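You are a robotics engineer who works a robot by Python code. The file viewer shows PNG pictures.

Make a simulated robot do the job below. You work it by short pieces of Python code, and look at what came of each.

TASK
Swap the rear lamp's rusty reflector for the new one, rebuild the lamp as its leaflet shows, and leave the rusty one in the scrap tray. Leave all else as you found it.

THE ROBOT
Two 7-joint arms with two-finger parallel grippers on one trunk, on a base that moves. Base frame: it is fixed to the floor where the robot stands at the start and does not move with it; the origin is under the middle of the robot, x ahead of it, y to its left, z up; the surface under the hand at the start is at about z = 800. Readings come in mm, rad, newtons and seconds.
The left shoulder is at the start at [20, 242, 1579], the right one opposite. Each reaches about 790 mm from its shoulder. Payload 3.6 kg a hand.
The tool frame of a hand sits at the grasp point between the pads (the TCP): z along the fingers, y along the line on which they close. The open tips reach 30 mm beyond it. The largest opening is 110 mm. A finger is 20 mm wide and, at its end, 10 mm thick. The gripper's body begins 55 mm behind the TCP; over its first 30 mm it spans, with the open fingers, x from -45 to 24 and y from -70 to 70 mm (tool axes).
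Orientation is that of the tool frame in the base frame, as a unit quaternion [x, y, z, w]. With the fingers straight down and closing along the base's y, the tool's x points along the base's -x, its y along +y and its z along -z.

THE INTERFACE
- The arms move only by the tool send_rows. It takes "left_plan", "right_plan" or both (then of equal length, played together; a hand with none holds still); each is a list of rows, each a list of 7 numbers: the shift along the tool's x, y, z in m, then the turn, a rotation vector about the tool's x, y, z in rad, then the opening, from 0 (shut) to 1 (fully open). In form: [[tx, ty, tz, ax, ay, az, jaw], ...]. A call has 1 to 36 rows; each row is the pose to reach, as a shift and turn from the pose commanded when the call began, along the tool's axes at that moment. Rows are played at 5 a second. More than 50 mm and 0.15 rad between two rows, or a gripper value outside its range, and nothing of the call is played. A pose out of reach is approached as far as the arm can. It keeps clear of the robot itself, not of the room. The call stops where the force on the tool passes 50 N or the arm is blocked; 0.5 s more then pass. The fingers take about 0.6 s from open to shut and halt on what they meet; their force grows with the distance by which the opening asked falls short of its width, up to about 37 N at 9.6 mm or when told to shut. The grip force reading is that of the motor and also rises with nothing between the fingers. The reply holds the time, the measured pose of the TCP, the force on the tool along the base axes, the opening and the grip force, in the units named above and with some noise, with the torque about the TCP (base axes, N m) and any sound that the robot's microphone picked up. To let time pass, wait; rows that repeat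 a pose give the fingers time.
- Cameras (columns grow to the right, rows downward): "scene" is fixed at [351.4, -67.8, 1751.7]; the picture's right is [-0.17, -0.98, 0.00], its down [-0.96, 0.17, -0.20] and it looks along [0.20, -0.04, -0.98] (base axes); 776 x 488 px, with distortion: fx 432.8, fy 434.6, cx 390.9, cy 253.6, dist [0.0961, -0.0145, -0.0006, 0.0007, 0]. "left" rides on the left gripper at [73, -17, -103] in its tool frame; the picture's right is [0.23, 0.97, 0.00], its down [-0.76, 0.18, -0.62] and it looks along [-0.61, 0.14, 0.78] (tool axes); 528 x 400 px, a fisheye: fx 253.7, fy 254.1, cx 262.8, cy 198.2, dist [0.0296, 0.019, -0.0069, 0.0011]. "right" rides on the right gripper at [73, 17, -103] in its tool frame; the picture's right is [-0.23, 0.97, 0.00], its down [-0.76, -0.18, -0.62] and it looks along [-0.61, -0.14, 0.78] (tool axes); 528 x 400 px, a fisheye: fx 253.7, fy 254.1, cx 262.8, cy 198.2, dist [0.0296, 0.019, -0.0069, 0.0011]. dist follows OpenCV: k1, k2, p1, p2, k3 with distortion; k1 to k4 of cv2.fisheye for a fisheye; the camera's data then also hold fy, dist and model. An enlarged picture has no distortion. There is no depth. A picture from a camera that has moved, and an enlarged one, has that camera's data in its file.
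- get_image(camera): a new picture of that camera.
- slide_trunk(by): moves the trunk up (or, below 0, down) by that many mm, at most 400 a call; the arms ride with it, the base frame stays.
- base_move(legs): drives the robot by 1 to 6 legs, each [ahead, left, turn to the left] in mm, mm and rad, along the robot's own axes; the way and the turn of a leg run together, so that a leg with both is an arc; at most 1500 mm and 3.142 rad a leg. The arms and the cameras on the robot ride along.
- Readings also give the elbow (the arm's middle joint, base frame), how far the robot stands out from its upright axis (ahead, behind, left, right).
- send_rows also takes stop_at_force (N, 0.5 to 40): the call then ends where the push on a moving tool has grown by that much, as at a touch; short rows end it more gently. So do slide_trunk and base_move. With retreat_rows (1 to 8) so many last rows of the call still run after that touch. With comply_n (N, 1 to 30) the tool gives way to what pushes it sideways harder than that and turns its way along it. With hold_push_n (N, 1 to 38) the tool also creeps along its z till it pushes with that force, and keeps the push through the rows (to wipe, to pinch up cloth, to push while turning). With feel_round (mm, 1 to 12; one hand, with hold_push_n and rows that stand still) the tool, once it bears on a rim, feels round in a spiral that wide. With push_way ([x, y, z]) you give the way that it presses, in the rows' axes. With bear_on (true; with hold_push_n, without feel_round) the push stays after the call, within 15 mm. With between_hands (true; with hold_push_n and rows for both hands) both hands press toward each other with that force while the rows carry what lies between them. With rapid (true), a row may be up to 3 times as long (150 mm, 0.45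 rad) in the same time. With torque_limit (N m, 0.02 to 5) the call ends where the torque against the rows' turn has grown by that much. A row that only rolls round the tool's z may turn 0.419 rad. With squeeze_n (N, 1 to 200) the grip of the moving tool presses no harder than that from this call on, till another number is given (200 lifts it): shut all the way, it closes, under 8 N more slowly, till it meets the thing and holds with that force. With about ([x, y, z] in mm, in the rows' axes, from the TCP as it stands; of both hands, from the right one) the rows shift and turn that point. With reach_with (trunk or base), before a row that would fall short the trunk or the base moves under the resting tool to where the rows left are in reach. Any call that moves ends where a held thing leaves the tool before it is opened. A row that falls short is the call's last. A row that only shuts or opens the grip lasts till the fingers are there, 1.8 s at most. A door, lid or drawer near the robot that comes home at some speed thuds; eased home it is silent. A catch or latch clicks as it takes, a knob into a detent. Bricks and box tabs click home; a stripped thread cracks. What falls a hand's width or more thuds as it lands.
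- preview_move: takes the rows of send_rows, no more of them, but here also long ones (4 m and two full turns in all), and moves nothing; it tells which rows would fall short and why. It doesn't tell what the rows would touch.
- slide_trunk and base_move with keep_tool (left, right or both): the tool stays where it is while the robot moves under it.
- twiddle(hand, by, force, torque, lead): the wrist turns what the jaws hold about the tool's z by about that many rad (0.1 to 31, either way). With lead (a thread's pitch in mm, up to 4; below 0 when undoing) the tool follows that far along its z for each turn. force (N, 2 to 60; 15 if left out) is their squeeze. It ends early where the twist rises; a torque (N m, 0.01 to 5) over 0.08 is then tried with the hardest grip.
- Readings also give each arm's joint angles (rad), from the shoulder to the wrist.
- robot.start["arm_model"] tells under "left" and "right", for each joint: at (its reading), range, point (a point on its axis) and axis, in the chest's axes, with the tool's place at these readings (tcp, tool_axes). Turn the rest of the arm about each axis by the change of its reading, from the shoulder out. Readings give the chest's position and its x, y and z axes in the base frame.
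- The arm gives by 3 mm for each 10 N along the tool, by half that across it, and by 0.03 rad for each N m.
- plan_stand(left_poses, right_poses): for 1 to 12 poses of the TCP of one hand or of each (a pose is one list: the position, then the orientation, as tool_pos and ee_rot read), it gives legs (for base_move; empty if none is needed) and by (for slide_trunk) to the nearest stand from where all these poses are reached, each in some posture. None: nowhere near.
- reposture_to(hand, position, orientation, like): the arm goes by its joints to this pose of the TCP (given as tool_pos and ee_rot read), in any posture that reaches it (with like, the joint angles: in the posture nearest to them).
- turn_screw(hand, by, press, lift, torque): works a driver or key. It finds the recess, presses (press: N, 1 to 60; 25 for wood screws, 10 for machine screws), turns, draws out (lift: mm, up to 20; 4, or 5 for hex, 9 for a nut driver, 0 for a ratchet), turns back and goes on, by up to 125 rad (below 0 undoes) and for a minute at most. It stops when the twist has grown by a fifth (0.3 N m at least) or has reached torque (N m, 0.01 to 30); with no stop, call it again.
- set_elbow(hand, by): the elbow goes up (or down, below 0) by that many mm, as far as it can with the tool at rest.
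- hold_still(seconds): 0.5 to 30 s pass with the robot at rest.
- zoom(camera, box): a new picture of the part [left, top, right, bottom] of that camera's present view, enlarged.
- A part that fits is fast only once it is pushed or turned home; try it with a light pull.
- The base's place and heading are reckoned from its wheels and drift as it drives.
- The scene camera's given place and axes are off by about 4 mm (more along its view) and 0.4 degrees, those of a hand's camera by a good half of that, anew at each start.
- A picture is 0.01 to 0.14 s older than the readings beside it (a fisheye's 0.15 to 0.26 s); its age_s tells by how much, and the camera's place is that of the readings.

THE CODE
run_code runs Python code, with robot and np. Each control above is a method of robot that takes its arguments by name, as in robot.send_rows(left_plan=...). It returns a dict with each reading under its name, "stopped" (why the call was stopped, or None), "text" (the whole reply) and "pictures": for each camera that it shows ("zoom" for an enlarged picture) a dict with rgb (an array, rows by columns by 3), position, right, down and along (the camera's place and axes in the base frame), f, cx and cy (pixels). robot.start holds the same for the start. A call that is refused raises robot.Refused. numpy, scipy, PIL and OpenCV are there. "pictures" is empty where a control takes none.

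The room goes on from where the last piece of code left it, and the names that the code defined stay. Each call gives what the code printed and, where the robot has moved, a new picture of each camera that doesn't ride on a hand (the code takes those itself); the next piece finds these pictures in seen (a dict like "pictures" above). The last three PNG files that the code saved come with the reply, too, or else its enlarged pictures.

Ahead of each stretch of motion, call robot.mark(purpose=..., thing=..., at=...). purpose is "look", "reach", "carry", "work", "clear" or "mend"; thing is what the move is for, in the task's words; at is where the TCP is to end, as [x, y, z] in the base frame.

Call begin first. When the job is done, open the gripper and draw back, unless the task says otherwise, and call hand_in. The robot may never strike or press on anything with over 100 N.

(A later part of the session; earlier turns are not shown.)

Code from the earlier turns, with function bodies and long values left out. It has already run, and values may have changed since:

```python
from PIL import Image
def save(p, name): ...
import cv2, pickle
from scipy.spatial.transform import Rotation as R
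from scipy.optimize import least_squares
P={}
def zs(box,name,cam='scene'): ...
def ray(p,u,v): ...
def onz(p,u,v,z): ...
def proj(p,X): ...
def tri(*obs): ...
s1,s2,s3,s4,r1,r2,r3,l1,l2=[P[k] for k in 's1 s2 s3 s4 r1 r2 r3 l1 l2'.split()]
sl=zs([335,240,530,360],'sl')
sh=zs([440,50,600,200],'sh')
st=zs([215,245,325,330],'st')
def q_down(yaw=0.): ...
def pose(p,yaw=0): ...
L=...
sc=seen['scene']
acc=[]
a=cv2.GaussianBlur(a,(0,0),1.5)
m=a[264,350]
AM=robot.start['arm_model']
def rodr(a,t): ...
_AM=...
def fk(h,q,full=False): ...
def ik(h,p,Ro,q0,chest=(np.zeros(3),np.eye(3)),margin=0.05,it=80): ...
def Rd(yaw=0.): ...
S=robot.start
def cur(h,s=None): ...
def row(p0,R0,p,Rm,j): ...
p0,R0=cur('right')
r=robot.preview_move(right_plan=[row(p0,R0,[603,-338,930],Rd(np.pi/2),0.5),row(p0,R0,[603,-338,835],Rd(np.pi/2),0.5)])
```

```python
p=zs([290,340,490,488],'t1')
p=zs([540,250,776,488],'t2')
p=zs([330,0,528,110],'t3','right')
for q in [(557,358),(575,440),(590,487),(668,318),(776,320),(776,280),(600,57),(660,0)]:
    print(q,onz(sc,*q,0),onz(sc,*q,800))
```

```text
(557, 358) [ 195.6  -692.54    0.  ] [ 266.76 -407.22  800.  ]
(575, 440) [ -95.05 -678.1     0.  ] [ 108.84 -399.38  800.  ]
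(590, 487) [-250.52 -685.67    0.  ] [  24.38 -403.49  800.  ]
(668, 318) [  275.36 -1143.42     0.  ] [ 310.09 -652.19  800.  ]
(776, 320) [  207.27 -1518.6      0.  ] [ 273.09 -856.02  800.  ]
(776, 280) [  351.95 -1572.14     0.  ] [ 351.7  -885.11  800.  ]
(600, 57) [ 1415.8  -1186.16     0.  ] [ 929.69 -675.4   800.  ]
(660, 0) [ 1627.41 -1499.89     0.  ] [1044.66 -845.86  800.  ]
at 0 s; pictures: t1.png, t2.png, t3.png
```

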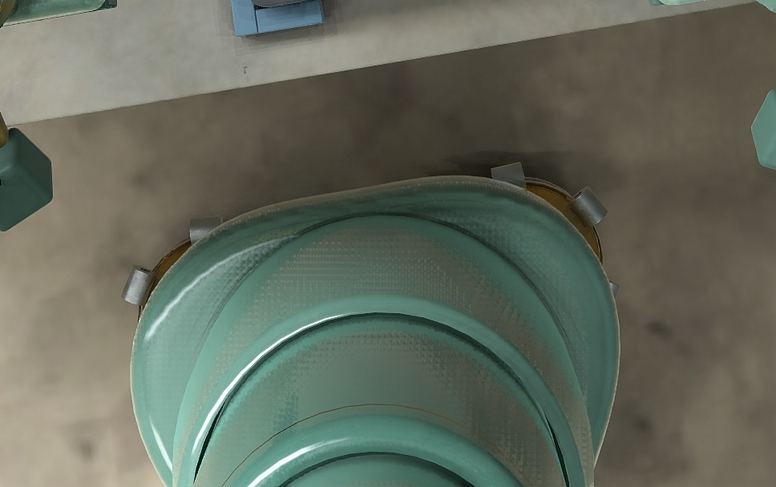

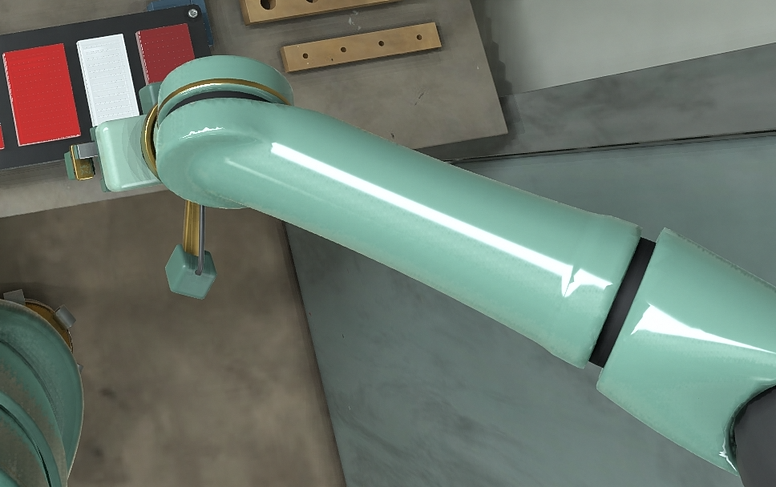

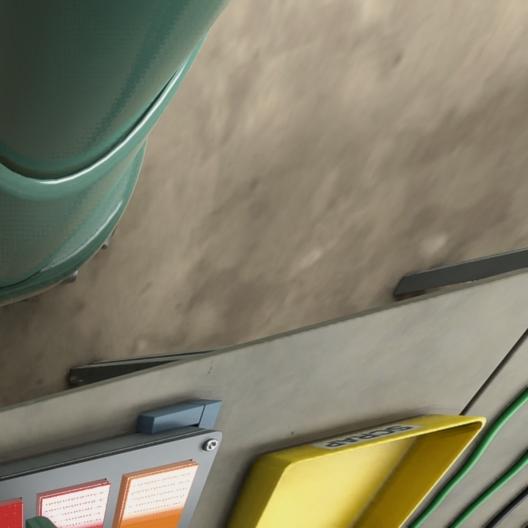

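```python
t1,t2,t3=P['t1'],P['t2'],P['t3']
for q in [(70,368),(68,387),(398,280),(394,300)]: print('leg',onz(t3,*q,0))
for q in [(508,165),(606,208),(205,220),(124,298),(618,288)]: print('wheel',onz(t1,*q,60))
for q in [(380,187),(620,340),(132,370)]: print('base',onz(t1,*q,200))
for q in [(380,214),(380,296),(380,313),(380,404),(380,453)]: print('ring',[onz(t1,*q,z)[:2] for z in (300,500,700,800,900,1000)])
for q in [(285,225),(345,487)]: print('wall foot',onz(t2,*q,0))
for q in [(445,160),(776,128),(515,97),(776,43)]: print('wall line',[onz(t2,*q,z) for z in (600,800,900,1000)])
pr=robot.get_image(camera='right')['pictures']['right']
for q in [(5,95),(40,140),(120,55),(150,10),(178,70),(50,135)]: print(q,onz(pr,*q,0),onz(pr,*q,800))
p=zs([0,0,260,200],'t4','right')
p=zs([0,0,264,120],'t5','left')
```

```text
leg [361.86 225.03   0.  ]
leg [407.91 223.19   0.  ]
leg [ 372.5  1048.86    0.  ]
leg [ 413.79 1067.01    0.  ]
wheel [ 173.48 -166.51   60.  ]
wheel [ 110.7 -263.2   60. ]
wheel [174.45 169.23  60.  ]
wheel [110.42 267.09  60.  ]
wheel [  27.76 -259.21   60.  ]
base [189.74 -27.91 200.  ]
base [   6.93 -235.42  200.  ]
base [ 63.1  240.81 200.  ]
ring [array([176.37, -26.31]), array([200.48, -32.03]), array([224.6 , -37.74]), array([236.65, -40.6 ]), array([248.71, -43.46]), array([260.77, -46.32])]
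ring [array([105.14, -13.84]), array([139.06, -21.27]), array([172.99, -28.71]), array([189.96, -32.42]), array([206.92, -36.14]), array([223.88, -39.86])]
ring [array([ 90.56, -11.29]), array([126.49, -19.07]), array([162.43, -26.86]), array([180.4 , -30.75]), array([198.37, -34.64]), array([216.33, -38.54])]
ring [array([13.61,  2.19]), array([60.15, -7.46]), array([106.68, -17.1 ]), array([129.95, -21.92]), array([153.22, -26.74]), array([176.49, -31.56])]
ring [array([-27.08,   9.31]), array([25.06, -1.31]), array([ 77.2 , -11.94]), array([103.28, -17.25]), array([129.35, -22.56]), array([155.42, -27.87])]
wall foot [ 195.55 -686.68    0.  ]
wall foot [-257.26 -678.83    0.  ]
wall line [array([ 290.49, -688.91,  600.  ]), array([ 301.07, -581.05,  800.  ]), array([ 306.36, -527.12,  900.  ]), array([ 311.65, -473.19, 1000.  ])]
wall line [array([  256.77, -1105.77,   600.  ]), array([ 273.21, -925.52,  800.  ]), array([ 281.42, -835.4 ,  900.  ]), array([ 289.64, -745.27, 1000.  ])]
wall line [array([ 350.47, -797.46,  600.  ]), array([ 350.64, -670.75,  800.  ]), array([ 350.72, -607.39,  900.  ]), array([ 350.8 , -544.04, 1000.  ])]
wall line [array([  358.88, -1144.02,   600.  ]), array([ 357.58, -957.13,  800.  ]), array([ 356.93, -863.68,  900.  ]), array([ 356.28, -770.24, 1000.  ])]
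(5, 95) [   59.91 -1725.13     0.  ] [ 225.09 -651.84  800.  ]
(40, 140) [  415.21 -1634.33     0.  ] [ 326.42 -625.94  800.  ]
(120, 55) [ 214.48 -863.01    0.  ] [ 269.18 -405.96  800.  ]
(150, 10) [  85.54 -653.97    0.  ] [ 232.4  -346.34  800.  ]
(178, 70) [ 378.43 -623.79    0.  ] [ 315.94 -337.74  800.  ]
(50, 135) [  417.93 -1527.3      0.  ] [ 327.2  -595.42  800.  ]
at 0 s; pictures: t4.png, t5.png
```

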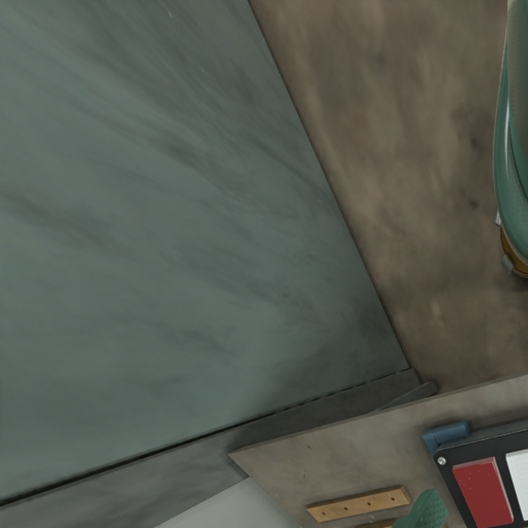

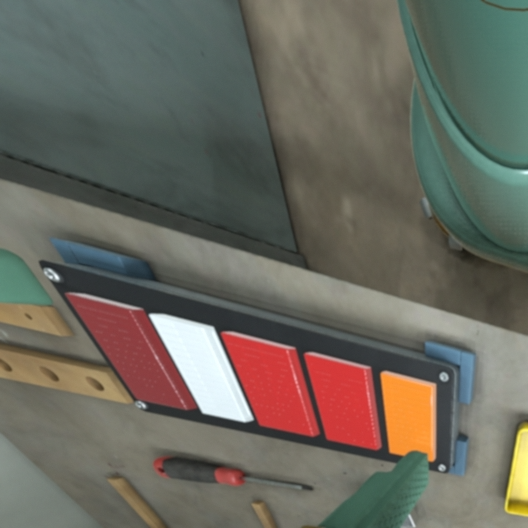

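```python
p0,R0=cur('left')
for fx in [235,340]:
    for dy in [-80,-115,-145]:
        for dz in [130,180]:
            r=robot.preview_move(left_plan=[row(p0,R0,[fx,dy,1030+dz],Rd(0),0.5)])
            q,e,er=ik('left',[fx,dy,1030+dz],Rd(0),_AM['left']['at'],(np.array([2,0,1579.5]),np.eye(3)))
            print(fx,dy,'cz',1579-dz,r['text'][:200],q,round(e))
```

```text
235 -80 cz 1449 every row is in reach [-0.05 -0.35 -0.79  1.65  0.6  -2.38  1.62] 0
235 -80 cz 1399 every row is in reach [ 0.02 -0.35 -0.85  1.77  0.99 -2.79  2.  ] 0
235 -115 cz 1449 every row is in reach [ 0.09 -0.35 -0.92  1.52  0.74 -2.35  1.79] 0
235 -115 cz 1399 every row is in reach [ 0.17 -0.35 -0.97  1.64  1.12 -2.72  2.16] 0
235 -145 cz 1449 every row is in reach [ 0.25 -0.35 -1.06  1.39  0.89 -2.29  1.94] 0
235 -145 cz 1399 every row is in reach [ 0.33 -0.35 -1.1   1.51  1.21 -2.58  2.24] 0
340 -80 cz 1449 every row is in reach [ 0.31 -0.35 -0.69  1.33  0.75 -2.25  1.56] 0
340 -80 cz 1399 every row is in reach [ 0.38 -0.33 -0.75  1.46  1.06 -2.55  1.84] 0
340 -115 cz 1449 every row is in reach [ 0.45 -0.35 -0.86  1.18  0.88 -2.15  1.68] 0
340 -115 cz 1399 every row is in reach [ 0.49 -0.35 -0.86  1.31  1.1  -2.42  1.88] 0
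340 -145 cz 1449 left hand would fall short: row 1 (row 1: the arm would meet the other arm; short by 29.0 mm and 0.0 rad; the last pose is in reach with the trunk moved by -100.0 mm; with reach_with the robot looks f [ 0.65 -0.35 -1.11  1.03  1.09 -1.99  1.78] 0
340 -145 cz 1399 left hand would fall short: row 1 (row 1: the arm would meet the other arm; short by 32.0 mm and 0.0 rad; the last pose is in reach with the trunk moved by -50.0 mm; with reach_with the robot looks fo [ 0.67 -0.35 -1.06  1.17  1.23 -2.23  1.94] 0
at 0 s; pictures: scene
```

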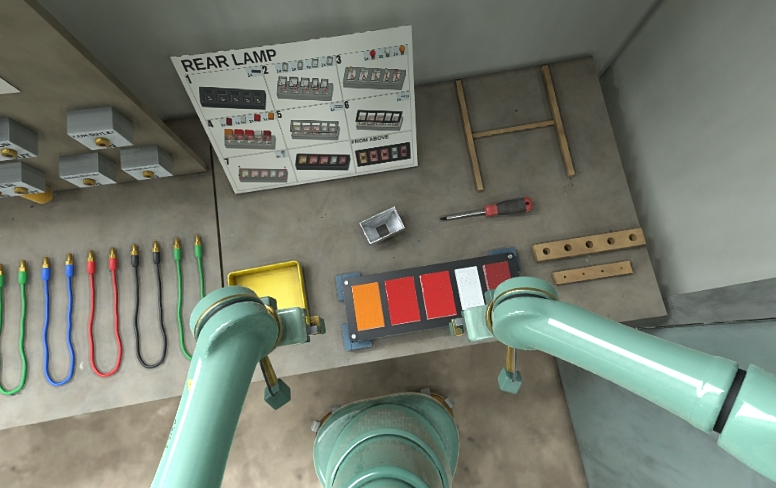

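```python
from scipy.spatial.transform import Slerp
def Rxz(x,z):
    z=np.array(z,float); z/=np.linalg.norm(z); x=np.array(x,float); x=x-z*(x@z); x/=np.linalg.norm(x)
    return np.c_[x,np.cross(z,x),z]
def simpath(h,q,way,n=12):
    # way: list of (p,R,chestpos)
    out=[]
    for a,b in zip(way[:-1],way[1:]):
        sl=Slerp([0,1],R.from_matrix([a[1],b[1]])); worst=0
        for t in np.linspace(0,1,n+1)[1:]:
            cp=np.array(a[2])*(1-t)+np.array(b[2])*t
            q,e,er=ik(h,np.array(a[0])*(1-t)+np.array(b[0])*t,sl(t).as_matrix(),q,(cp,np.eye(3)))
            worst=max(worst,e+200*er)
        el=fk(h,q,True)[2][3]+cp
        print('  ',np.array(b[0]),q,'elbow',el.round(),'err',round(worst,1))
    return q
c0=[2,-1,1579.5]; c1=[147,-221,1579.5]; c2=[147,-221,1370]; c3=[147,-221,1450]
for yaw,xs in [(-np.pi/2,-1),(np.pi/2,1)]:
  for al in [20,45,70]:
    d=[np.cos(np.radians(al)),np.sin(np.radians(al)),0]
    print(yaw,al)
    way=[(*cur('right'),c0),([458,-119,1080],Rd(yaw),c0),([603,-339,1080],Rd(yaw),c1),([603,-339,870],Rd(yaw),c2),([603,-339,835],Rd(yaw),c2),([603,-339,915],Rd(yaw),c3),([520,-200,1021],Rxz([0,0,xs],d),c3)]
    simpath('right',S['right_joint angles'],way)
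```

```text
-1.5707963267948966 20
   [ 458 -119 1080] [ 0.83  0.26 -1.32  1.04  1.35 -1.49  2.8 ] elbow [ 254. -295. 1377.] err 0.0
   [ 603 -339 1080] [ 0.83  0.26 -1.32  1.04  1.35 -1.49  2.8 ] elbow [ 399. -515. 1377.] err 0.0
   [ 603 -339  870] [ 0.83  0.26 -1.32  1.04  1.35 -1.49  2.8 ] elbow [ 399. -514. 1167.] err 0.0
   [ 603 -339  835] [ 0.8   0.18 -1.32  0.86  1.3  -1.36  2.68] elbow [ 395. -490. 1158.] err 0.0
   [ 603 -339  915] [ 0.8   0.18 -1.32  0.86  1.3  -1.36  2.68] elbow [ 395. -490. 1238.] err 0.0
   [ 520 -200 1021] [ 0.8   0.11 -2.22  1.36 -0.31 -1.82  2.83] elbow [ 378. -473. 1219.] err 0.0
-1.5707963267948966 45
   [ 458 -119 1080] [ 0.83  0.26 -1.32  1.04  1.35 -1.49  2.8 ] elbow [ 254. -295. 1377.] err 0.0
   [ 603 -339 1080] [ 0.83  0.26 -1.32  1.04  1.35 -1.49  2.8 ] elbow [ 399. -515. 1377.] err 0.0
   [ 603 -339  870] [ 0.83  0.26 -1.32  1.04  1.35 -1.49  2.8 ] elbow [ 399. -514. 1167.] err 0.0
   [ 603 -339  835] [ 0.8   0.18 -1.32  0.86  1.3  -1.36  2.68] elbow [ 395. -490. 1158.] err 0.0
   [ 603 -339  915] [ 0.8   0.18 -1.32  0.86  1.3  -1.36  2.68] elbow [ 395. -490. 1238.] err 0.0
   [ 520 -200 1021] [ 0.94  0.22 -2.36  1.39 -0.78 -1.44  2.92] elbow [ 404. -509. 1251.] err 0.0
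-1.5707963267948966 70
   [ 458 -119 1080] [ 0.83  0.26 -1.32  1.04  1.35 -1.49  2.8 ] elbow [ 254. -295. 1377.] err 0.0
   [ 603 -339 1080] [ 0.83  0.26 -1.32  1.04  1.35 -1.49  2.8 ] elbow [ 399. -515. 1377.] err 0.0
   [ 603 -339  870] [ 0.83  0.26 -1.32  1.04  1.35 -1.49  2.8 ] elbow [ 399. -514. 1167.] err 0.0
   [ 603 -339  835] [ 0.8   0.18 -1.32  0.86  1.3  -1.36  2.68] elbow [ 395. -490. 1158.] err 0.0
   [ 603 -339  915] [ 0.8   0.18 -1.32  0.86  1.3  -1.36  2.68] elbow [ 395. -490. 1238.] err 0.0
   [ 520 -200 1021] [ 0.77  0.51 -1.84  1.41 -1.83 -0.68  2.95] elbow [ 359. -590. 1239.] err 82.7
1.5707963267948966 20
   [ 458 -119 1080] [ 0.95  0.27 -1.57  1.04  1.49 -1.35 -0.32] elbow [ 273. -299. 1401.] err 0.0
   [ 603 -339 1080] [ 0.95  0.27 -1.57  1.04  1.49 -1.35 -0.32] elbow [ 418. -519. 1401.] err 0.0
   [ 603 -339  870] [ 0.95  0.27 -1.57  1.04  1.49 -1.35 -0.32] elbow [ 418. -518. 1191.] err 0.0
   [ 603 -339  835] [ 0.9   0.19 -1.56  0.86  1.46 -1.25 -0.44] elbow [ 411. -494. 1176.] err 0.0
   [ 603 -339  915] [ 0.9   0.19 -1.56  0.86  1.46 -1.25 -0.44] elbow [ 411. -494. 1256.] err 0.0
   [ 520 -200 1021] [ 0.95 -0.05 -2.52  1.36  0.08 -2.05 -0.03] elbow [ 405. -430. 1250.] err 0.0
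1.5707963267948966 45
   [ 458 -119 1080] [ 0.95  0.27 -1.57  1.04  1.49 -1.35 -0.32] elbow [ 273. -299. 1401.] err 0.0
   [ 603 -339 1080] [ 0.95  0.27 -1.57  1.04  1.49 -1.35 -0.32] elbow [ 418. -519. 1401.] err 0.0
   [ 603 -339  870] [ 0.95  0.27 -1.57  1.04  1.49 -1.35 -0.32] elbow [ 418. -518. 1191.] err 0.0
   [ 603 -339  835] [ 0.9   0.19 -1.56  0.86  1.46 -1.25 -0.44] elbow [ 411. -494. 1176.] err 0.0
   [ 603 -339  915] [ 0.9   0.19 -1.56  0.86  1.46 -1.25 -0.44] elbow [ 411. -494. 1256.] err 0.0
   [ 520 -200 1021] [ 1.01  0.13 -2.52  1.39 -0.6  -1.58 -0.11] elbow [ 419. -486. 1266.] err 0.0
1.5707963267948966 70
   [ 458 -119 1080] [ 0.95  0.27 -1.57  1.04  1.49 -1.35 -0.32] elbow [ 273. -299. 1401.] err 0.0
   [ 603 -339 1080] [ 0.95  0.27 -1.57  1.04  1.49 -1.35 -0.32] elbow [ 418. -519. 1401.] err 0.0
   [ 603 -339  870] [ 0.95  0.27 -1.57  1.04  1.49 -1.35 -0.32] elbow [ 418. -518. 1191.] err 0.0
   [ 603 -339  835] [ 0.9   0.19 -1.56  0.86  1.46 -1.25 -0.44] elbow [ 411. -494. 1176.] err 0.0
   [ 603 -339  915] [ 0.9   0.19 -1.56  0.86  1.46 -1.25 -0.44] elbow [ 411. -494. 1256.] err 0.0
   [ 520 -200 1021] [ 1.02  0.25 -2.4   1.23 -1.39 -1.2   0.17] elbow [ 417. -520. 1271.] err 0.0
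at 0 s; pictures: none, as the robot has not moved
```

```python
from scipy.ndimage import gaussian_filter1d
CMD={h:cur(h) for h in ('left','right')}
JAW={'left':1.0,'right':1.0}
def brief(r,hs=('left','right')):
    print('t',r.get('time_s'),'stopped:',r['stopped'])
    for h in hs:
        p,Rm=cur(h,r)
        print(' ',h,p,'dp',p-CMD[h][0],'dr(mrad)',(R.from_matrix(Rm@CMD[h][1].T).as_rotvec()*1000).round(),'F',r[h+'_contact_force'],'T',r[h+'_ft_torque'],'w',r[h+'_gripper_width'],'gf',r[h+'_gripper_force'])
        print('     q',np.array(r[h+'_joint angles']),'elbow',r[h+'_elbow'])
    print('  base',r['robot x, y, heading'],'out',r['stands out'],'chest',r['chest position'],r['chest axes'][0])
    known=('time_s','left_','right_','trunk travel','robot x','stands out','chest ')
    for l in r['text'].split('\n'):
        if l.strip() and not l.startswith(known): print('  >>',l)
def dense(h,way,v,w,rnd):
    p,Rm=CMD[h]; j=JAW[h]; ps=[p]; qs=[R.from_matrix(Rm).as_quat()]; js=[j]
    for wp in way:
        p1=np.array(wp[0],float) if wp[0] is not None else p
        R1=wp[1] if len(wp)>1 and wp[1] is not None else Rm
        j1=wp[2] if len(wp)>2 and wp[2] is not None else j
        k=wp[3] if len(wp)>3 else 1.
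        ang=np.linalg.norm(R.from_matrix(Rm.T@R1).as_rotvec())
        n=max(2,int(np.ceil(20*np.hypot(np.linalg.norm(p1-p)/v,ang/w)/k)))
        sl=Slerp([0,1],R.from_matrix([Rm,R1]))
        for t in np.linspace(0,1,n+1)[1:]:
            ps.append(p*(1-t)+p1*t); q=sl(t).as_quat(); qs.append(q if q@qs[-1]>0 else -q); js.append(j1)
        p,Rm,j=p1,R1,j1
    ps=np.array(ps); qs=np.array(qs); js=np.array(js)
    sg=20*rnd; pad=int(2.5*sg)+1
    f=lambda a: np.concatenate([np.repeat(a[:1],pad,0),a,np.repeat(a[-1:],pad,0)])
    ps=gaussian_filter1d(f(ps),sg,axis=0,mode='nearest',truncate=2.5); qs=gaussian_filter1d(f(qs),sg,axis=0,mode='nearest',truncate=2.5); js=f(js)
    return ps,qs,js,(p,Rm,j)
def plan(left=None,right=None,v=35.,w=0.11,rnd=0.7,hold=0,n=None):
    D={h:dense(h,way,v,w,rnd) for h,way in (('left',left),('right',right)) if way}
    N=n or max(max(2,int(np.ceil((len(d[0])-20*rnd*2)/20))) for d in D.values())
    out={}
    for h,(ps,qs,js,end) in D.items():
        c=int(20*rnd*1.0); idx=np.linspace(c,len(ps)-1-c,N+1)[1:].round().astype(int); idx[-1]=len(ps)-1
        out[h]=[(ps[i],R.from_quat(qs[i]).as_matrix(),js[i]) for i in idx]
        out[h][-1]=end; out[h]+= [end]*hold
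    return out
LOG=[]
def play(pl,preview=False,quiet=False,**kw):
    global S
    N=len(next(iter(pl.values())))
    for a in range(0,N,36):
        rows={h+'_plan':[row(*CMD[h],*x) for x in pl[h][a:a+36]] for h in pl}
        if preview:
            print(N,'rows',robot.preview_move(**rows)['text']); return
        r=robot.send_rows(**rows,**kw); S=r; LOG.append(r['text'])
        for h in pl:
            e=pl[h][a:a+36][-1]; JAW[h]=e[2]
            m=cur(h)
            if r['stopped'] or np.linalg.norm(m[0]-e[0])>6 or any(k in kw for k in ('hold_push_n','comply_n')): CMD[h]=m
            else: CMD[h]=(e[0],e[1])
        if r['stopped']: break
    if not quiet: brief(r,tuple(pl))
    return r
def go(left=None,right=None,v=35.,w=0.11,rnd=0.7,hold=0,n=None,**kw):
    return play(plan(left,right,v,w,rnd,hold,n),**kw)
def sync(r,show=True):
    global S
    S=r; LOG.append(r['text'])
    for h in ('left','right'): CMD[h]=cur(h)
    if show: brief(r)
def pic(cam,name):
    p=robot.get_image(camera=cam)['pictures'][cam]; P[name]=p; save(p,name+'.png'); return p
pl=plan(left=[([390,70,1200],Rd(-np.pi/4),0.55)],right=[([458,-119,1090],Rd(np.pi/2),0.5)])
play(pl,preview=True)
for x in pl['right']: print(x[0],R.from_matrix(x[1]).as_rotvec(),x[2])
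```

```text
18 rows every row is in reach
[ 365.65 -238.08 1016.79] [ 0.03 -3.14 -0.  ] 1.0
[ 369.59 -233.   1019.92] [ 0.14 -3.14 -0.  ] 0.5
[ 375.56 -225.31 1024.65] [ 0.29 -3.13 -0.  ] 0.5
[ 381.45 -217.72 1029.31] [ 0.45 -3.11 -0.  ] 0.5
[ 387.34 -210.12 1033.98] [ 0.6  -3.08 -0.  ] 0.5
[ 393.22 -202.53 1038.65] [ 0.75 -3.05 -0.  ] 0.5
[ 399.42 -194.54 1043.56] [ 0.91 -3.01 -0.  ] 0.5
[ 405.31 -186.94 1048.23] [ 1.06 -2.96 -0.  ] 0.5
[ 411.2  -179.35 1052.9 ] [ 1.2 -2.9 -0. ] 0.5
[ 417.09 -171.76 1057.57] [ 1.34 -2.84 -0.  ] 0.5
[ 422.98 -164.16 1062.24] [ 1.48 -2.77 -0.  ] 0.5
[ 429.18 -156.17 1067.15] [ 1.62 -2.69 -0.  ] 0.5
[ 435.06 -148.58 1071.82] [ 1.76 -2.61 -0.  ] 0.5
[ 440.95 -140.98 1076.49] [ 1.88 -2.52 -0.  ] 0.5
[ 446.84 -133.39 1081.15] [ 2.   -2.42 -0.  ] 0.5
[ 452.81 -125.7  1085.88] [ 2.12 -2.32 -0.  ] 0.5
[ 456.75 -120.62 1089.01] [ 2.2  -2.24 -0.  ] 0.5
[ 458. -119. 1090.] [ 2.22 -2.22 -0.  ] 0.5
at 0 s; pictures: scene
```

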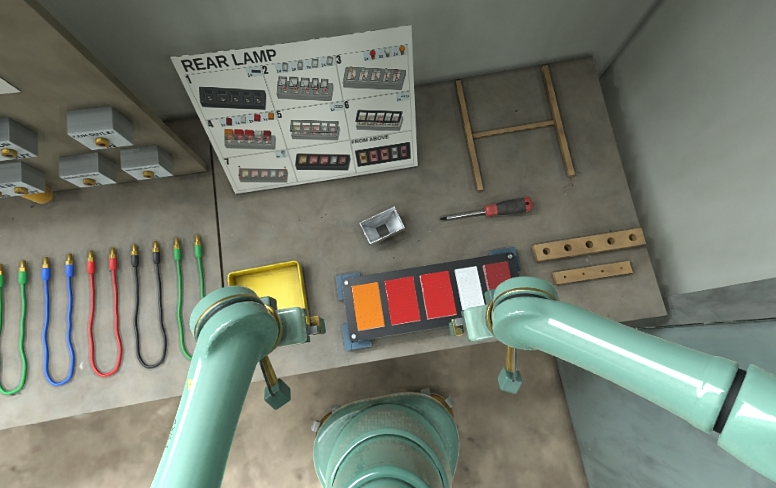

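```python
P['scene0']=seen['scene']; P['pl0']=pl0=robot.get_image(camera='left')['pictures']['left']; P['pr0']=pr
robot.mark(purpose='reach',thing='screwdriver',at=[603,-339,835])
go(left=[([390,70,1200],Rd(-np.pi/4),0.55)],right=[([458,-119,1090],Rd(np.pi/2),0.5)],w=0.125)
pic('right','pr1'); pic('left','pl1');
```

```text
t 3.7 stopped: None
  left [ 390.3   70.6 1199.1] dp [ 0.3  0.6 -0.9] dr(mrad) [4. 5. 3.] F [1.0, -0.4, 0.0] T [0.0, 0.03, 0.01] w 60.6 gf 0.0
     q [ 0.34 -0.11 -0.45  1.65  1.18 -2.68  0.83] elbow [147.9, 194.9, 1295.4]
  right [ 457.7 -119.6 1090.8] dp [-0.3 -0.6  0.8] dr(mrad) [-0. -3. -1.] F [-0.6, 0.8, -0.5] T [-0.01, 0.0, 0.0] w 55.5 gf 0.1
     q [ 0.96  0.29 -1.54  1.09  1.49 -1.39 -0.29] elbow [271.4, -308.3, 1405.4]
  base [-0.6, 1.0, 0.002] out [514.0, 283.0, 301.0, 372.0] chest [2.0, -0.9, 1580.0] [1.0, 0.0, -0.0017]
  >> left joints allow a turn about the tool's z of: [4.014, 0.0]
  >> right joints allow a turn about the tool's z of: [3.316, -2.618]
at 4 s; pictures: scene, pr1.png, pl1.png
```

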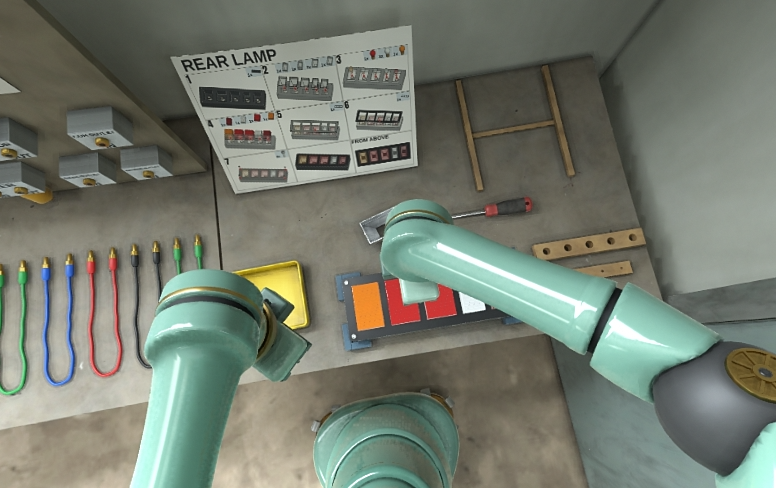

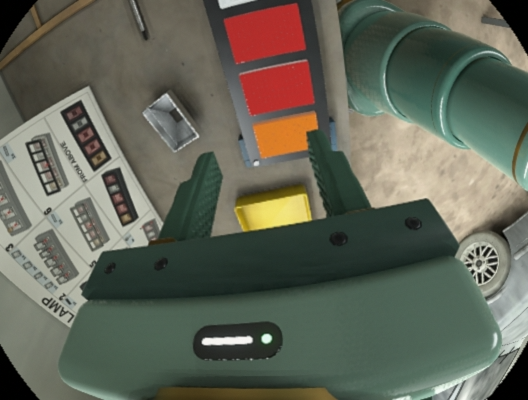

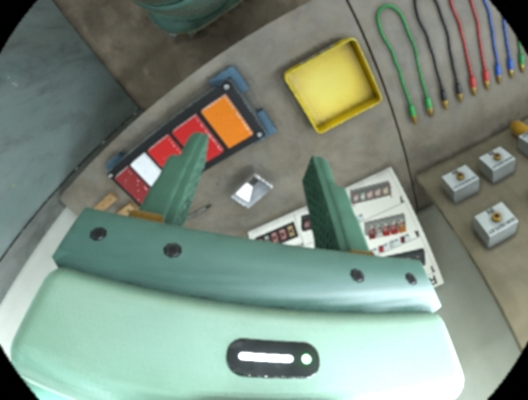

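```python
p=P['pr1']
for q in [(365,100),(385,114),(410,128),(440,142),(480,163),(520,183),(400,8),(425,22),(460,35),(500,52)]:
    o,d=ray(p,*q); t=-(o[:2]@d[:2])/(d[:2]@d[:2]); X=o+t*d; print(q,X.round(),np.linalg.norm(X[:2]).round())
zs([225,100,345,190],'r6','right'); zs([115,0,215,160],'r7','right'); zs([195,55,290,150],'l4','left');
```

```text
(365, 100) [132. 127. 313.] 183.0
(385, 114) [123. 123. 474.] 174.0
(410, 128) [105. 115. 608.] 156.0
(440, 142) [ 84. 102. 723.] 132.0
(480, 163) [ 64.  86. 846.] 108.0
(520, 183) [ 46.  70. 941.] 84.0
(400, 8) [   0. -192.  362.] 192.0
(425, 22) [ -13. -151.  484.] 152.0
(460, 35) [ -18. -130.  636.] 131.0
(500, 52) [ -19. -114.  768.] 116.0
at 4 s; pictures: r6.png, r7.png, l4.png
```

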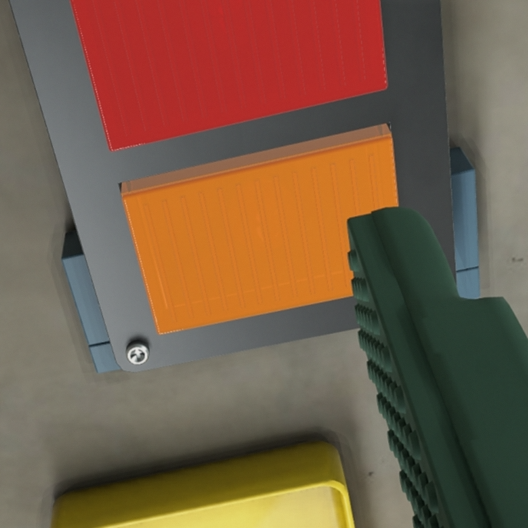

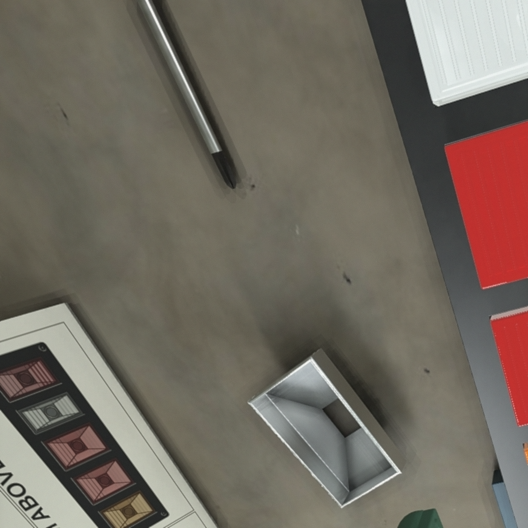

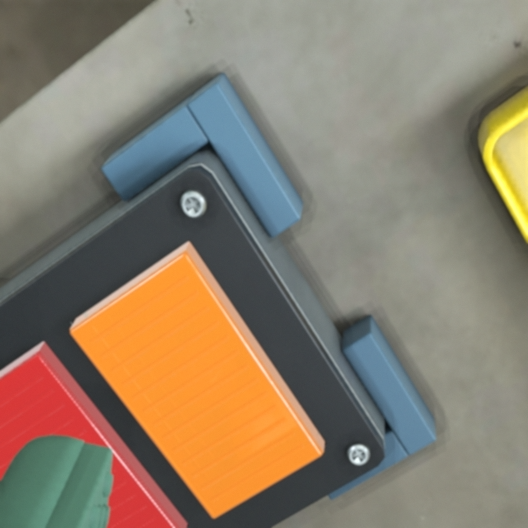

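```python
r=robot.base_move(legs=[[145,-221,0]]); sync(r)
pic('right','pr2'); pic('left','pl2');
```

```text
t 6.8 stopped: None
  left [ 533.6 -144.1 1199.2] dp [0. 0. 0.] dr(mrad) [0. 0. 0.] F [0.9, 0.1, -0.7] T [-0.01, 0.0, 0.01] w 60.6 gf 0.0
     q [ 0.35 -0.08 -0.48  1.65  1.23 -2.68  0.86] elbow [293.4, -13.0, 1295.3]
  right [ 600.4 -334.1 1090.6] dp [0. 0. 0.] dr(mrad) [0. 0. 0.] F [0.6, 1.1, -0.2] T [-0.01, 0.0, 0.01] w 55.5 gf 0.0
     q [ 0.96  0.29 -1.54  1.09  1.49 -1.39 -0.29] elbow [411.7, -521.1, 1403.3]
  base [141.7, -212.2, -0.002] out [513.0, 301.0, 300.0, 371.0] chest [142.5, -213.0, 1579.4] [1.0, -0.005, -0.001]
at 7 s; pictures: scene, pr2.png, pl2.png
```

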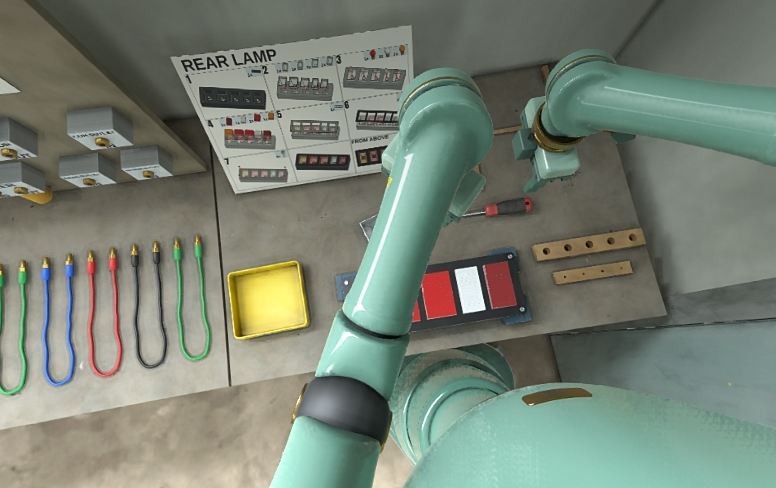

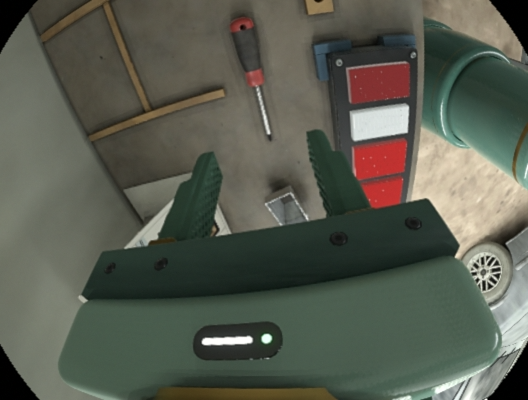

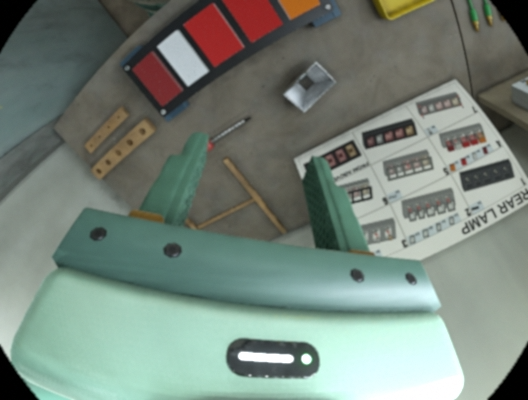

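```python
zs([190,5,320,150],'r8','right'); zs([305,25,425,125],'r9','right'); zs([110,45,260,160],'l5','left');
```

```text
at 7 s; pictures: r8.png, r9.png, l5.png
```

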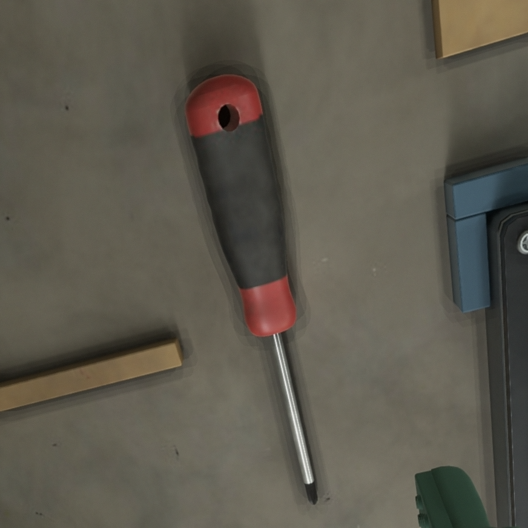

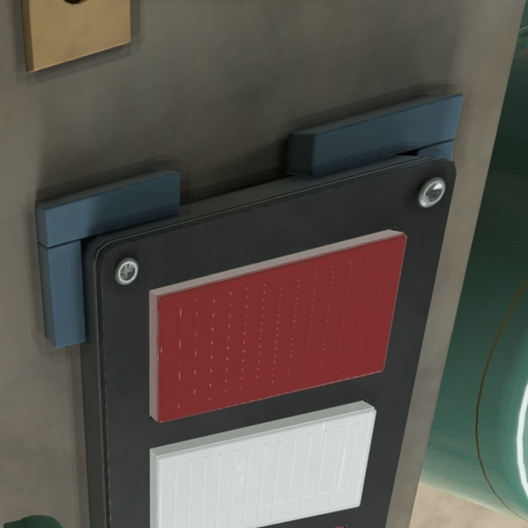

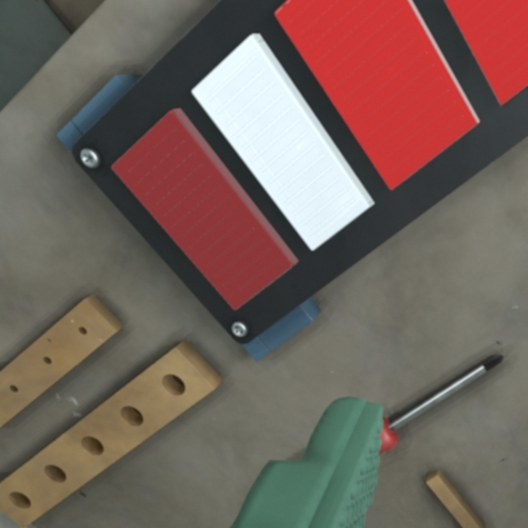

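```python
zs([275,0,360,120],'l6','left'); zs([470,240,545,330],'s5'); zs([75,90,175,190],'l7','left');
```

```text
at 7 s; pictures: l6.png, s5.png, l7.png
```

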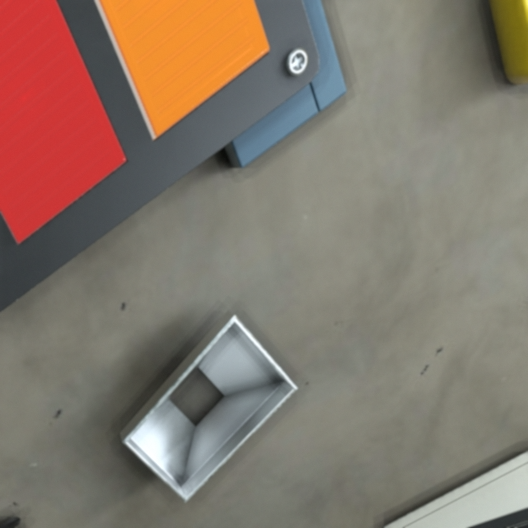

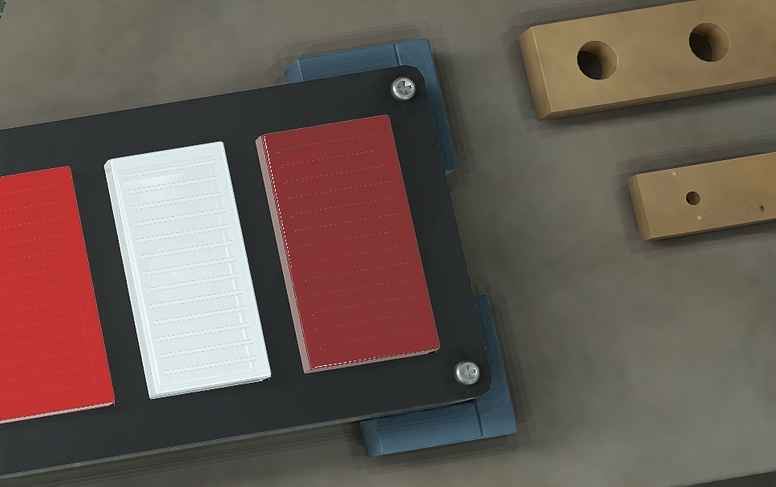

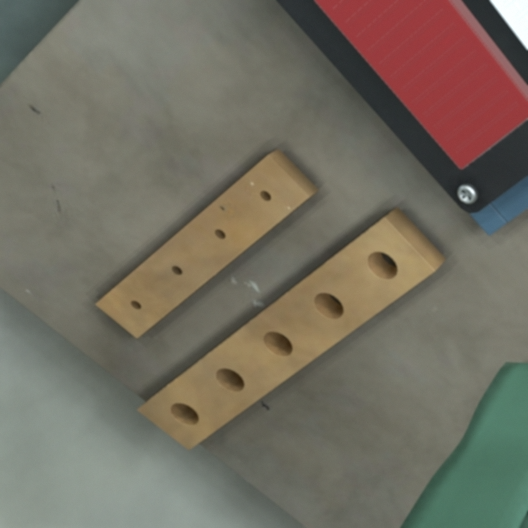

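```python
STAND={}  # picture name -> stand index
for k in P: STAND[k]=0
for k in 'pr2 pl2 r8 r9 l5 l6 l7'.split(): STAND[k]=1
CUR_STAND=1
BASEPOS={0:np.array([0,0.]),1:np.array([141.7,-212.2])}
def camof(k):
    p=P[k]
    if abs(p['position'][2]-1751.7)<0.2: return 'scene'
    return CAMN.get(k) or ('right' if k.lstrip('p')[0]=='r' else 'left')
CAMN={}
OBS=[]
def ob(pt,*l):
    for k,u,v in l: OBS.append((pt,k,u,v))
ob('FL',('s1',258,96),('l1',390.5,472.5),('r2',283,411.5),('r6',138,353.5),('l4',359,455),('l6',297.5,62))
ob('NL',('s1',299,387.5),('l1',396,238.5),('r2',355.5,210),('l4',193.5,204),('r5',298,310),('l3',229,295))
ob('FR',('s2',528,434),('r1',187,432.5),('l2',19,48),('r9',126.5,272.5),('l5',238.5,329.5),('s5',403.5,88.5),('l7',466,194.5))
ob('NR',('r1',83.5,211),('r4',202,357),('r9',433,193.5),('l5',89,158.5),('s5',468,372.5))
ob('tip',('s2',100,205),('l2',420,242),('r7',234,188),('r8',314,505),('l5',503,356))
ob('sh0',('s3',268,353),('r3',393,208),('l5',83,330),('l7',266,196),('s5',693,198))
ob('sh1',('s3',372,336),('r3',312,225),('l5',47,360),('l7',220,234))
ob('sh2',('s3',476,319),('r3',233,242),('l5',14,388),('l7',177,270))
ob('sh3',('s3',579,303),('r3',156,258),('l7',136,305))
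ob('bh0',('s3',167,206),('l5',174,384),('l7',383,265),('s5',597,60))
ob('bh1',('s3',286,187),('l5',132,416),('l7',329,305))
ob('bh2',('s3',405,168),('r3',335,344),('l5',93,446),('l7',278,344))
ob('bh3',('s3',523,149),('r3',252,359),('l5',55,474),('l7',230,379))
ob('bh4',('s3',641,130),('r3',171,374),('l7',185,414))
ob('nr0',('s4',199,225),('r7',343,507),('l6',297,388))
ob('nr1',('s4',482,93),('r7',248,404),('l6',186,500))
ob('nr2',('s4',571,263),('r7',312,357),('l6',123,440))
ob('nr3',('s4',285,398),('r7',402,473),('l6',234,316))
ob('spotA',('s4',684,371),('r7',346.5,278),('l6',58,413))
ob('spotB',('r7',426.5,371),('l6',124,306),('l1',237,467))
ob('stopNL',('l1',476,177),('l3',428,152))
OBS=[o for o in OBS if o[0]!='stopNL']
CAL={c:np.zeros(6) for c in ('scene','left','right')}
ST={0:np.zeros(3),1:np.zeros(3)}
def corr(p,cam,st,cal=None,stv=None,pn=None):
    cal=CAL[cam] if cal is None else cal
    M=np.array([p['right'],p['down'],p['along']]).T
    M=R.from_matrix(M).as_matrix()
    pos=p['position']+M@cal[:3]; M2=M@R.from_rotvec(cal[3:]/1000).as_matrix()
    if pn is not None:
        pos=pos+pn[:3]; M2=R.from_rotvec(pn[3:]/1000).as_matrix()@M2
    if cam!='scene' and st is not None:
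        stv=ST[st] if stv is None else stv
        Rz=R.from_euler('z',stv[2]/1000).as_matrix(); b=np.r_[BASEPOS[st],0]
        pos=Rz@(pos-b)+b+np.r_[stv[:2],0]; M2=Rz@M2
    q=dict(p); q.update(position=pos,right=M2[:,0],down=M2[:,1],along=M2[:,2]); return q
def W(k): return corr(P[k],camof(k),STAND.get(k,CUR_STAND))
PTS={}
def ba(verbose=True):
    pts=sorted({o[0] for o in OBS}); pics=sorted({o[1] for o in OBS}); sts=sorted({STAND[k] for k in pics if camof(k)!='scene'}-{0})
    poses=sorted({tuple(P[k]['position']) for k in pics if camof(k)!='scene'})
    for n in pts:
        if n not in PTS: PTS[n]=tri(*[(W(k),u,v) for m,k,u,v in OBS if m==n])[0]
    xy=[]
    for m,k,u,v in OBS:
        p=P[k]; o,d=ray(p,u,v); M=np.array([p['right'],p['down'],p['along']]).T; c=np.linalg.solve(M,d); xy.append(c/np.linalg.norm(c))
    cams=['scene','left','right']
    x0=np.concatenate([CAL[c] for c in cams]+[ST[s] for s in sts]+[PTS[n] for n in pts]+[np.zeros(6*len(poses))])
    def un(x):
        cal={c:x[6*i:6*i+6] for i,c in enumerate(cams)}; a=18
        st={s:x[a+3*i:a+3*i+3] for i,s in enumerate(sts)}; st[0]=np.zeros(3); a+=3*len(sts)
        pt={n:x[a+3*i:a+3*i+3] for i,n in enumerate(pts)}; a+=3*len(pts)
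        pn={n:x[a+6*i:a+6*i+6] for i,n in enumerate(poses)}
        return cal,st,pt,pn
    def res(x):
        cal,st,pt,pn=un(x); C={}
        for k in pics:
            cm=camof(k); q=corr(P[k],cm,STAND[k],cal[cm],st.get(STAND[k],np.zeros(3)),pn.get(tuple(P[k]['position'])))
            C[k]=(q['position'],np.array([q['right'],q['down'],q['along']]))
        r=[]
        for (m,k,u,v),c in zip(OBS,xy):
            d=C[k][1]@(pt[m]-C[k][0]); d/=np.linalg.norm(d)
            r.append((d-c)*min(P[k]['f'],1500 if camof(k)!='scene' else 3000)/1.0)
        r=list(np.concatenate(r))
        for c in cams:
            s=(4,7) if c=='scene' else (2,4)
            r+=list(cal[c][:3]/s[0])+list(cal[c][3:]/s[1])
        for s in sts: r+=list(st[s]/np.array([6,6,10]))
        for n in poses: r+=list(pn[n][:3]/0.25)+list(pn[n][3:]/0.7)
        return np.array(r)
    s=least_squares(res,x0,loss='soft_l1',f_scale=1.5,max_nfev=30)
    cal,st,pt,pn=un(s.x); CAL.update(cal); ST.update(st); PTS.update(pt)
    r=res(s.x)[:3*len(OBS)].reshape(-1,3); e=np.linalg.norm(r,axis=1)
    print('rms',np.sqrt((e**2).mean()).round(2),'worst',[(OBS[i][:2],e[i].round(1)) for i in np.argsort(-e)[:6]])
    print(CAL); print(ST)
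    if verbose:
        for n in pts: print(n,PTS[n])
ba()
```

```text
rms 0.42 worst [(('spotA', 'r7'), np.float64(1.1)), (('nr1', 'l6'), np.float64(1.0)), (('nr3', 'l6'), np.float64(0.9)), (('tip', 'l2'), np.float64(0.9)), (('nr2', 'l6'), np.float64(0.8)), (('FR', 's5'), np.float64(0.8))]
{'scene': array([ 1.79, -1.27,  4.88,  2.87, -2.72, -7.7 ]), 'left': array([ 3.12, -1.01, -0.26, -0.86, -1.88,  1.93]), 'right': array([-0.26, -0.07, -2.03, -0.28, -1.71,  0.19])}
{0: array([0., 0., 0.]), 1: array([-1.31, -3.3 , -2.66])}
FL [495.41   1.36 852.35]
FR [ 493.17 -345.45  853.76]
NL [384.78   2.05 852.99]
NR [ 382.65 -344.85  853.71]
bh0 [ 498.03 -437.33  813.27]
bh1 [ 497.73 -483.71  813.52]
bh2 [ 497.51 -529.84  814.22]
bh3 [ 497.13 -576.2   814.02]
bh4 [ 496.97 -622.81  813.79]
nr0 [621.77 -44.74 840.7 ]
nr1 [ 643.39 -124.61  846.77]
nr2 [ 594.15 -140.08  843.5 ]
nr3 [570.84 -59.99 842.65]
sh0 [ 437.44 -464.1   806.89]
sh1 [ 437.18 -504.31  807.15]
sh2 [ 436.99 -544.68  807.16]
sh3 [ 436.54 -584.67  807.6 ]
spotA [ 571.17 -169.32  796.99]
spotB [ 543.39 -107.13  796.76]
tip [ 611.94 -224.44  802.29]
at 7 s; pictures: none, as the robot has not moved
```

```python
def fitline(obs,a0,b0):
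    # obs: list of (pic dict,[(u,v),...]); line through a, b (their coordinate along the line is held)
    a0=np.array(a0,float); b0=np.array(b0,float); d0=(b0-a0)/np.linalg.norm(b0-a0)
    e1=np.cross(d0,[0.3,0.5,0.81]); e1/=np.linalg.norm(e1); e2=np.cross(d0,e1)
    rays=[ray(p,*q) for p,l in obs for q in l]
    def res(x):
        a=a0+x[0]*e1+x[1]*e2; b=b0+x[2]*e1+x[3]*e2; d=(b-a)/np.linalg.norm(b-a)
        return [ (o-a)@np.cross(d,v)/np.linalg.norm(np.cross(d,v)) for o,v in rays]
    s=least_squares(res,np.zeros(4)); x=s.x
    return a0+x[0]*e1+x[1]*e2,b0+x[2]*e1+x[3]*e2,np.array(res(x))
def along(a,d,p,u,v):
    o,w=ray(p,u,v); A=np.c_[d,-w]; t=np.linalg.lstsq(A,o-a,rcond=None)[0]; return t[0]
a,b,e=fitline([(W('s2'),[(378,161.5),(144,200),(100,205),(616,120)]),(W('r8'),[(277.5,335),(310,483),(314,505),(225.5,120)]),(W('l2'),[(258,218),(392,239),(420,242),(75,193)]),(W('l5'),[(388,425),(483,367),(503,356)])],PTS['tip'],[610,-430,815])
d=(b-a)/np.linalg.norm(b-a); print(a,b,d*100,e)
for q in [(100,205),(374,162),(447,149),(616,120),(659,113)]: t=along(a,d,W('s2'),*q); print(q,t,a+t*d)
# to the present odometry frame
def w2o(X,st=None):
    st=CUR_STAND if st is None else st
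    b=np.r_[BASEPOS[st],0]; Rz=R.from_euler('z',ST[st][2]/1000).as_matrix()
    return Rz.T@(np.array(X,float)-b-np.r_[ST[st][:2],0])+b
def w2oR(Rm,st=None):
    st=CUR_STAND if st is None else st
    return R.from_euler('z',-ST[st][2]/1000).as_matrix()@Rm
def o2w(X,st=None):
    st=CUR_STAND if st is None else st
    b=np.r_[BASEPOS[st],0]; Rz=R.from_euler('z',ST[st][2]/1000).as_matrix()
    return Rz@(np.array(X,float)-b)+b+np.r_[ST[st][:2],0]
DRV_A,DRV_D=a,d
print(w2o(a+116*d))
```

```text
[ 611.35 -224.45  802.13] [ 607.25 -429.66  820.15] [ -1.99 -99.6    8.75] [-0.35 -0.17  0.68  0.3  -0.48 -0.04  0.53  1.06 -0.47  0.61 -0.17  0.59 -2.29 -0.41  0.67]
(100, 205) 0.050891677288387685 [ 611.35 -224.5   802.13]
(374, 162) 101.46127758692583 [ 609.33 -325.5   811.  ]
(447, 149) 128.3661161718218 [ 608.79 -352.3   813.36]
(616, 120) 190.27180329000697 [ 607.56 -413.95  818.77]
(659, 113) 205.93225992968542 [ 607.25 -429.55  820.14]
[ 610.68 -335.43  812.28]
at 7 s; pictures: none, as the robot has not moved
```

```python
r=robot.slide_trunk(by=-210); sync(r)
def Z(box,name,cam):
    p=zs(box,name,cam); STAND[name]=CUR_STAND; CAMN[name]=cam; return p
def PIC(cam,name):
    p=pic(cam,name); STAND[name]=CUR_STAND; CAMN[name]=cam; return p
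PIC('right','pr3'); Z([150,0,370,230],'r10','right');PIC('left','pl3');
```

```text
t 9.9 stopped: None
  left [ 532.8 -143.4  990.5] dp [0. 0. 0.] dr(mrad) [0. 0. 0.] F [-0.2, 0.2, -0.2] T [0.01, 0.02, 0.04] w 60.6 gf 0.1
     q [ 0.34 -0.1  -0.46  1.7   1.24 -2.74  0.9 ] elbow [294.8, -18.6, 1081.8]
  right [ 600.1 -334.8  880.2] dp [0. 0. 0.] dr(mrad) [0. 0. 0.] F [-0.6, 0.0, 0.0] T [0.01, -0.01, -0.02] w 55.5 gf 0.1
     q [ 0.81  0.3  -1.24  1.17  1.32 -1.59 -0.27] elbow [395.4, -522.2, 1158.9]
  base [141.5, -211.9, -0.002] out [513.0, 301.0, 300.0, 383.0] chest [155.2, -213.6, 1367.9] [0.9994, -0.005, -0.0341]
at 10 s; pictures: scene, pr3.png, r10.png, pl3.png
```

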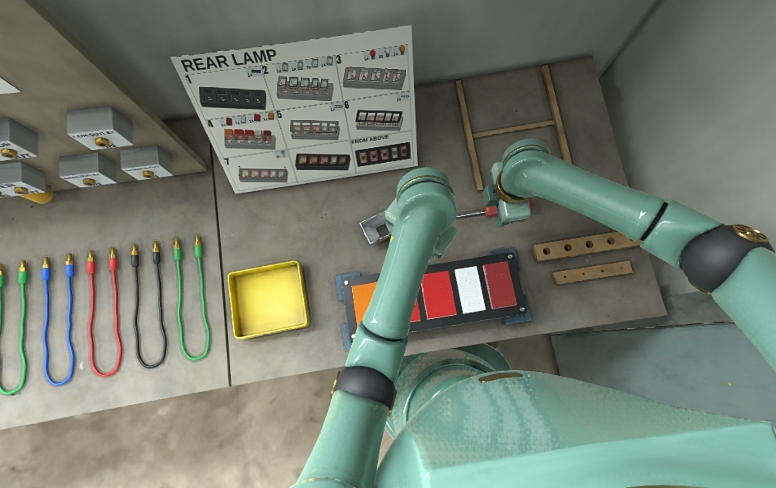

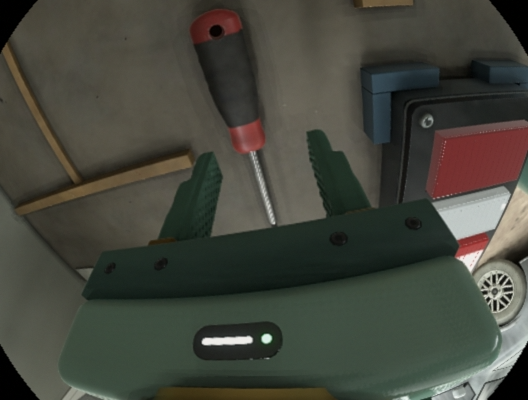

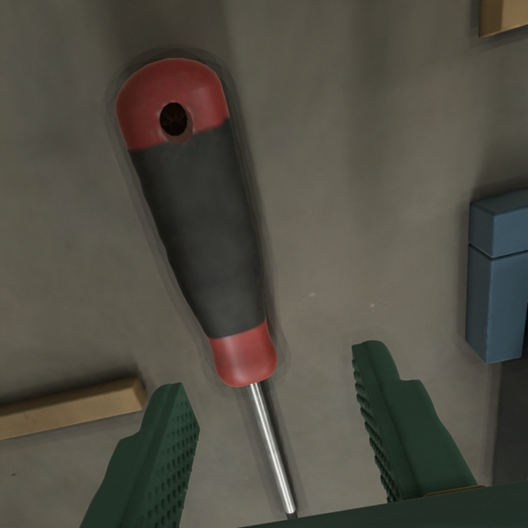

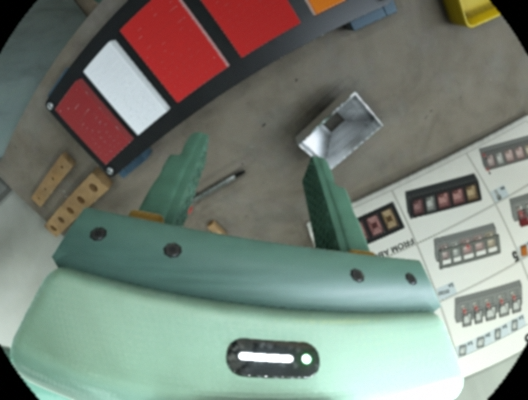

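```python
def overlay(k,pts,name='ov',lines=(),world=True,scale=1):
    p=W(k) if world else corr(P[k],camof(k),None)
    im=P[k]['rgb'].copy()
    if scale!=1: im=cv2.resize(im,None,fx=scale,fy=scale,interpolation=cv2.INTER_CUBIC)
    f=lambda uv: tuple((( (np.array(uv)+0.5)*scale-0.5)*16).round().astype(int).tolist())
    if len(pts):
        for uv in proj(p,pts): cv2.circle(im,f(uv),32,(0,255,0),1,cv2.LINE_AA,4)
    for L in lines:
        L=np.array(L,float); D=np.concatenate([np.linspace(L[i],L[i+1],8) for i in range(len(L)-1)]); uv=proj(p,D)
        for i in range(len(uv)-1): cv2.line(im,f(uv[i]),f(uv[i+1]),(0,255,255),1,cv2.LINE_AA,4)
    Image.fromarray(im).save(name+'.png')
overlay('r10',[DRV_A+t*DRV_D for t in (0,50,101.5,114,128,190,206)])
Z([385,85,475,160],'r11','right'); Z([280,75,400,185],'l8','left');
```

```text
at 10 s; pictures: ov.png, r11.png, l8.png
```

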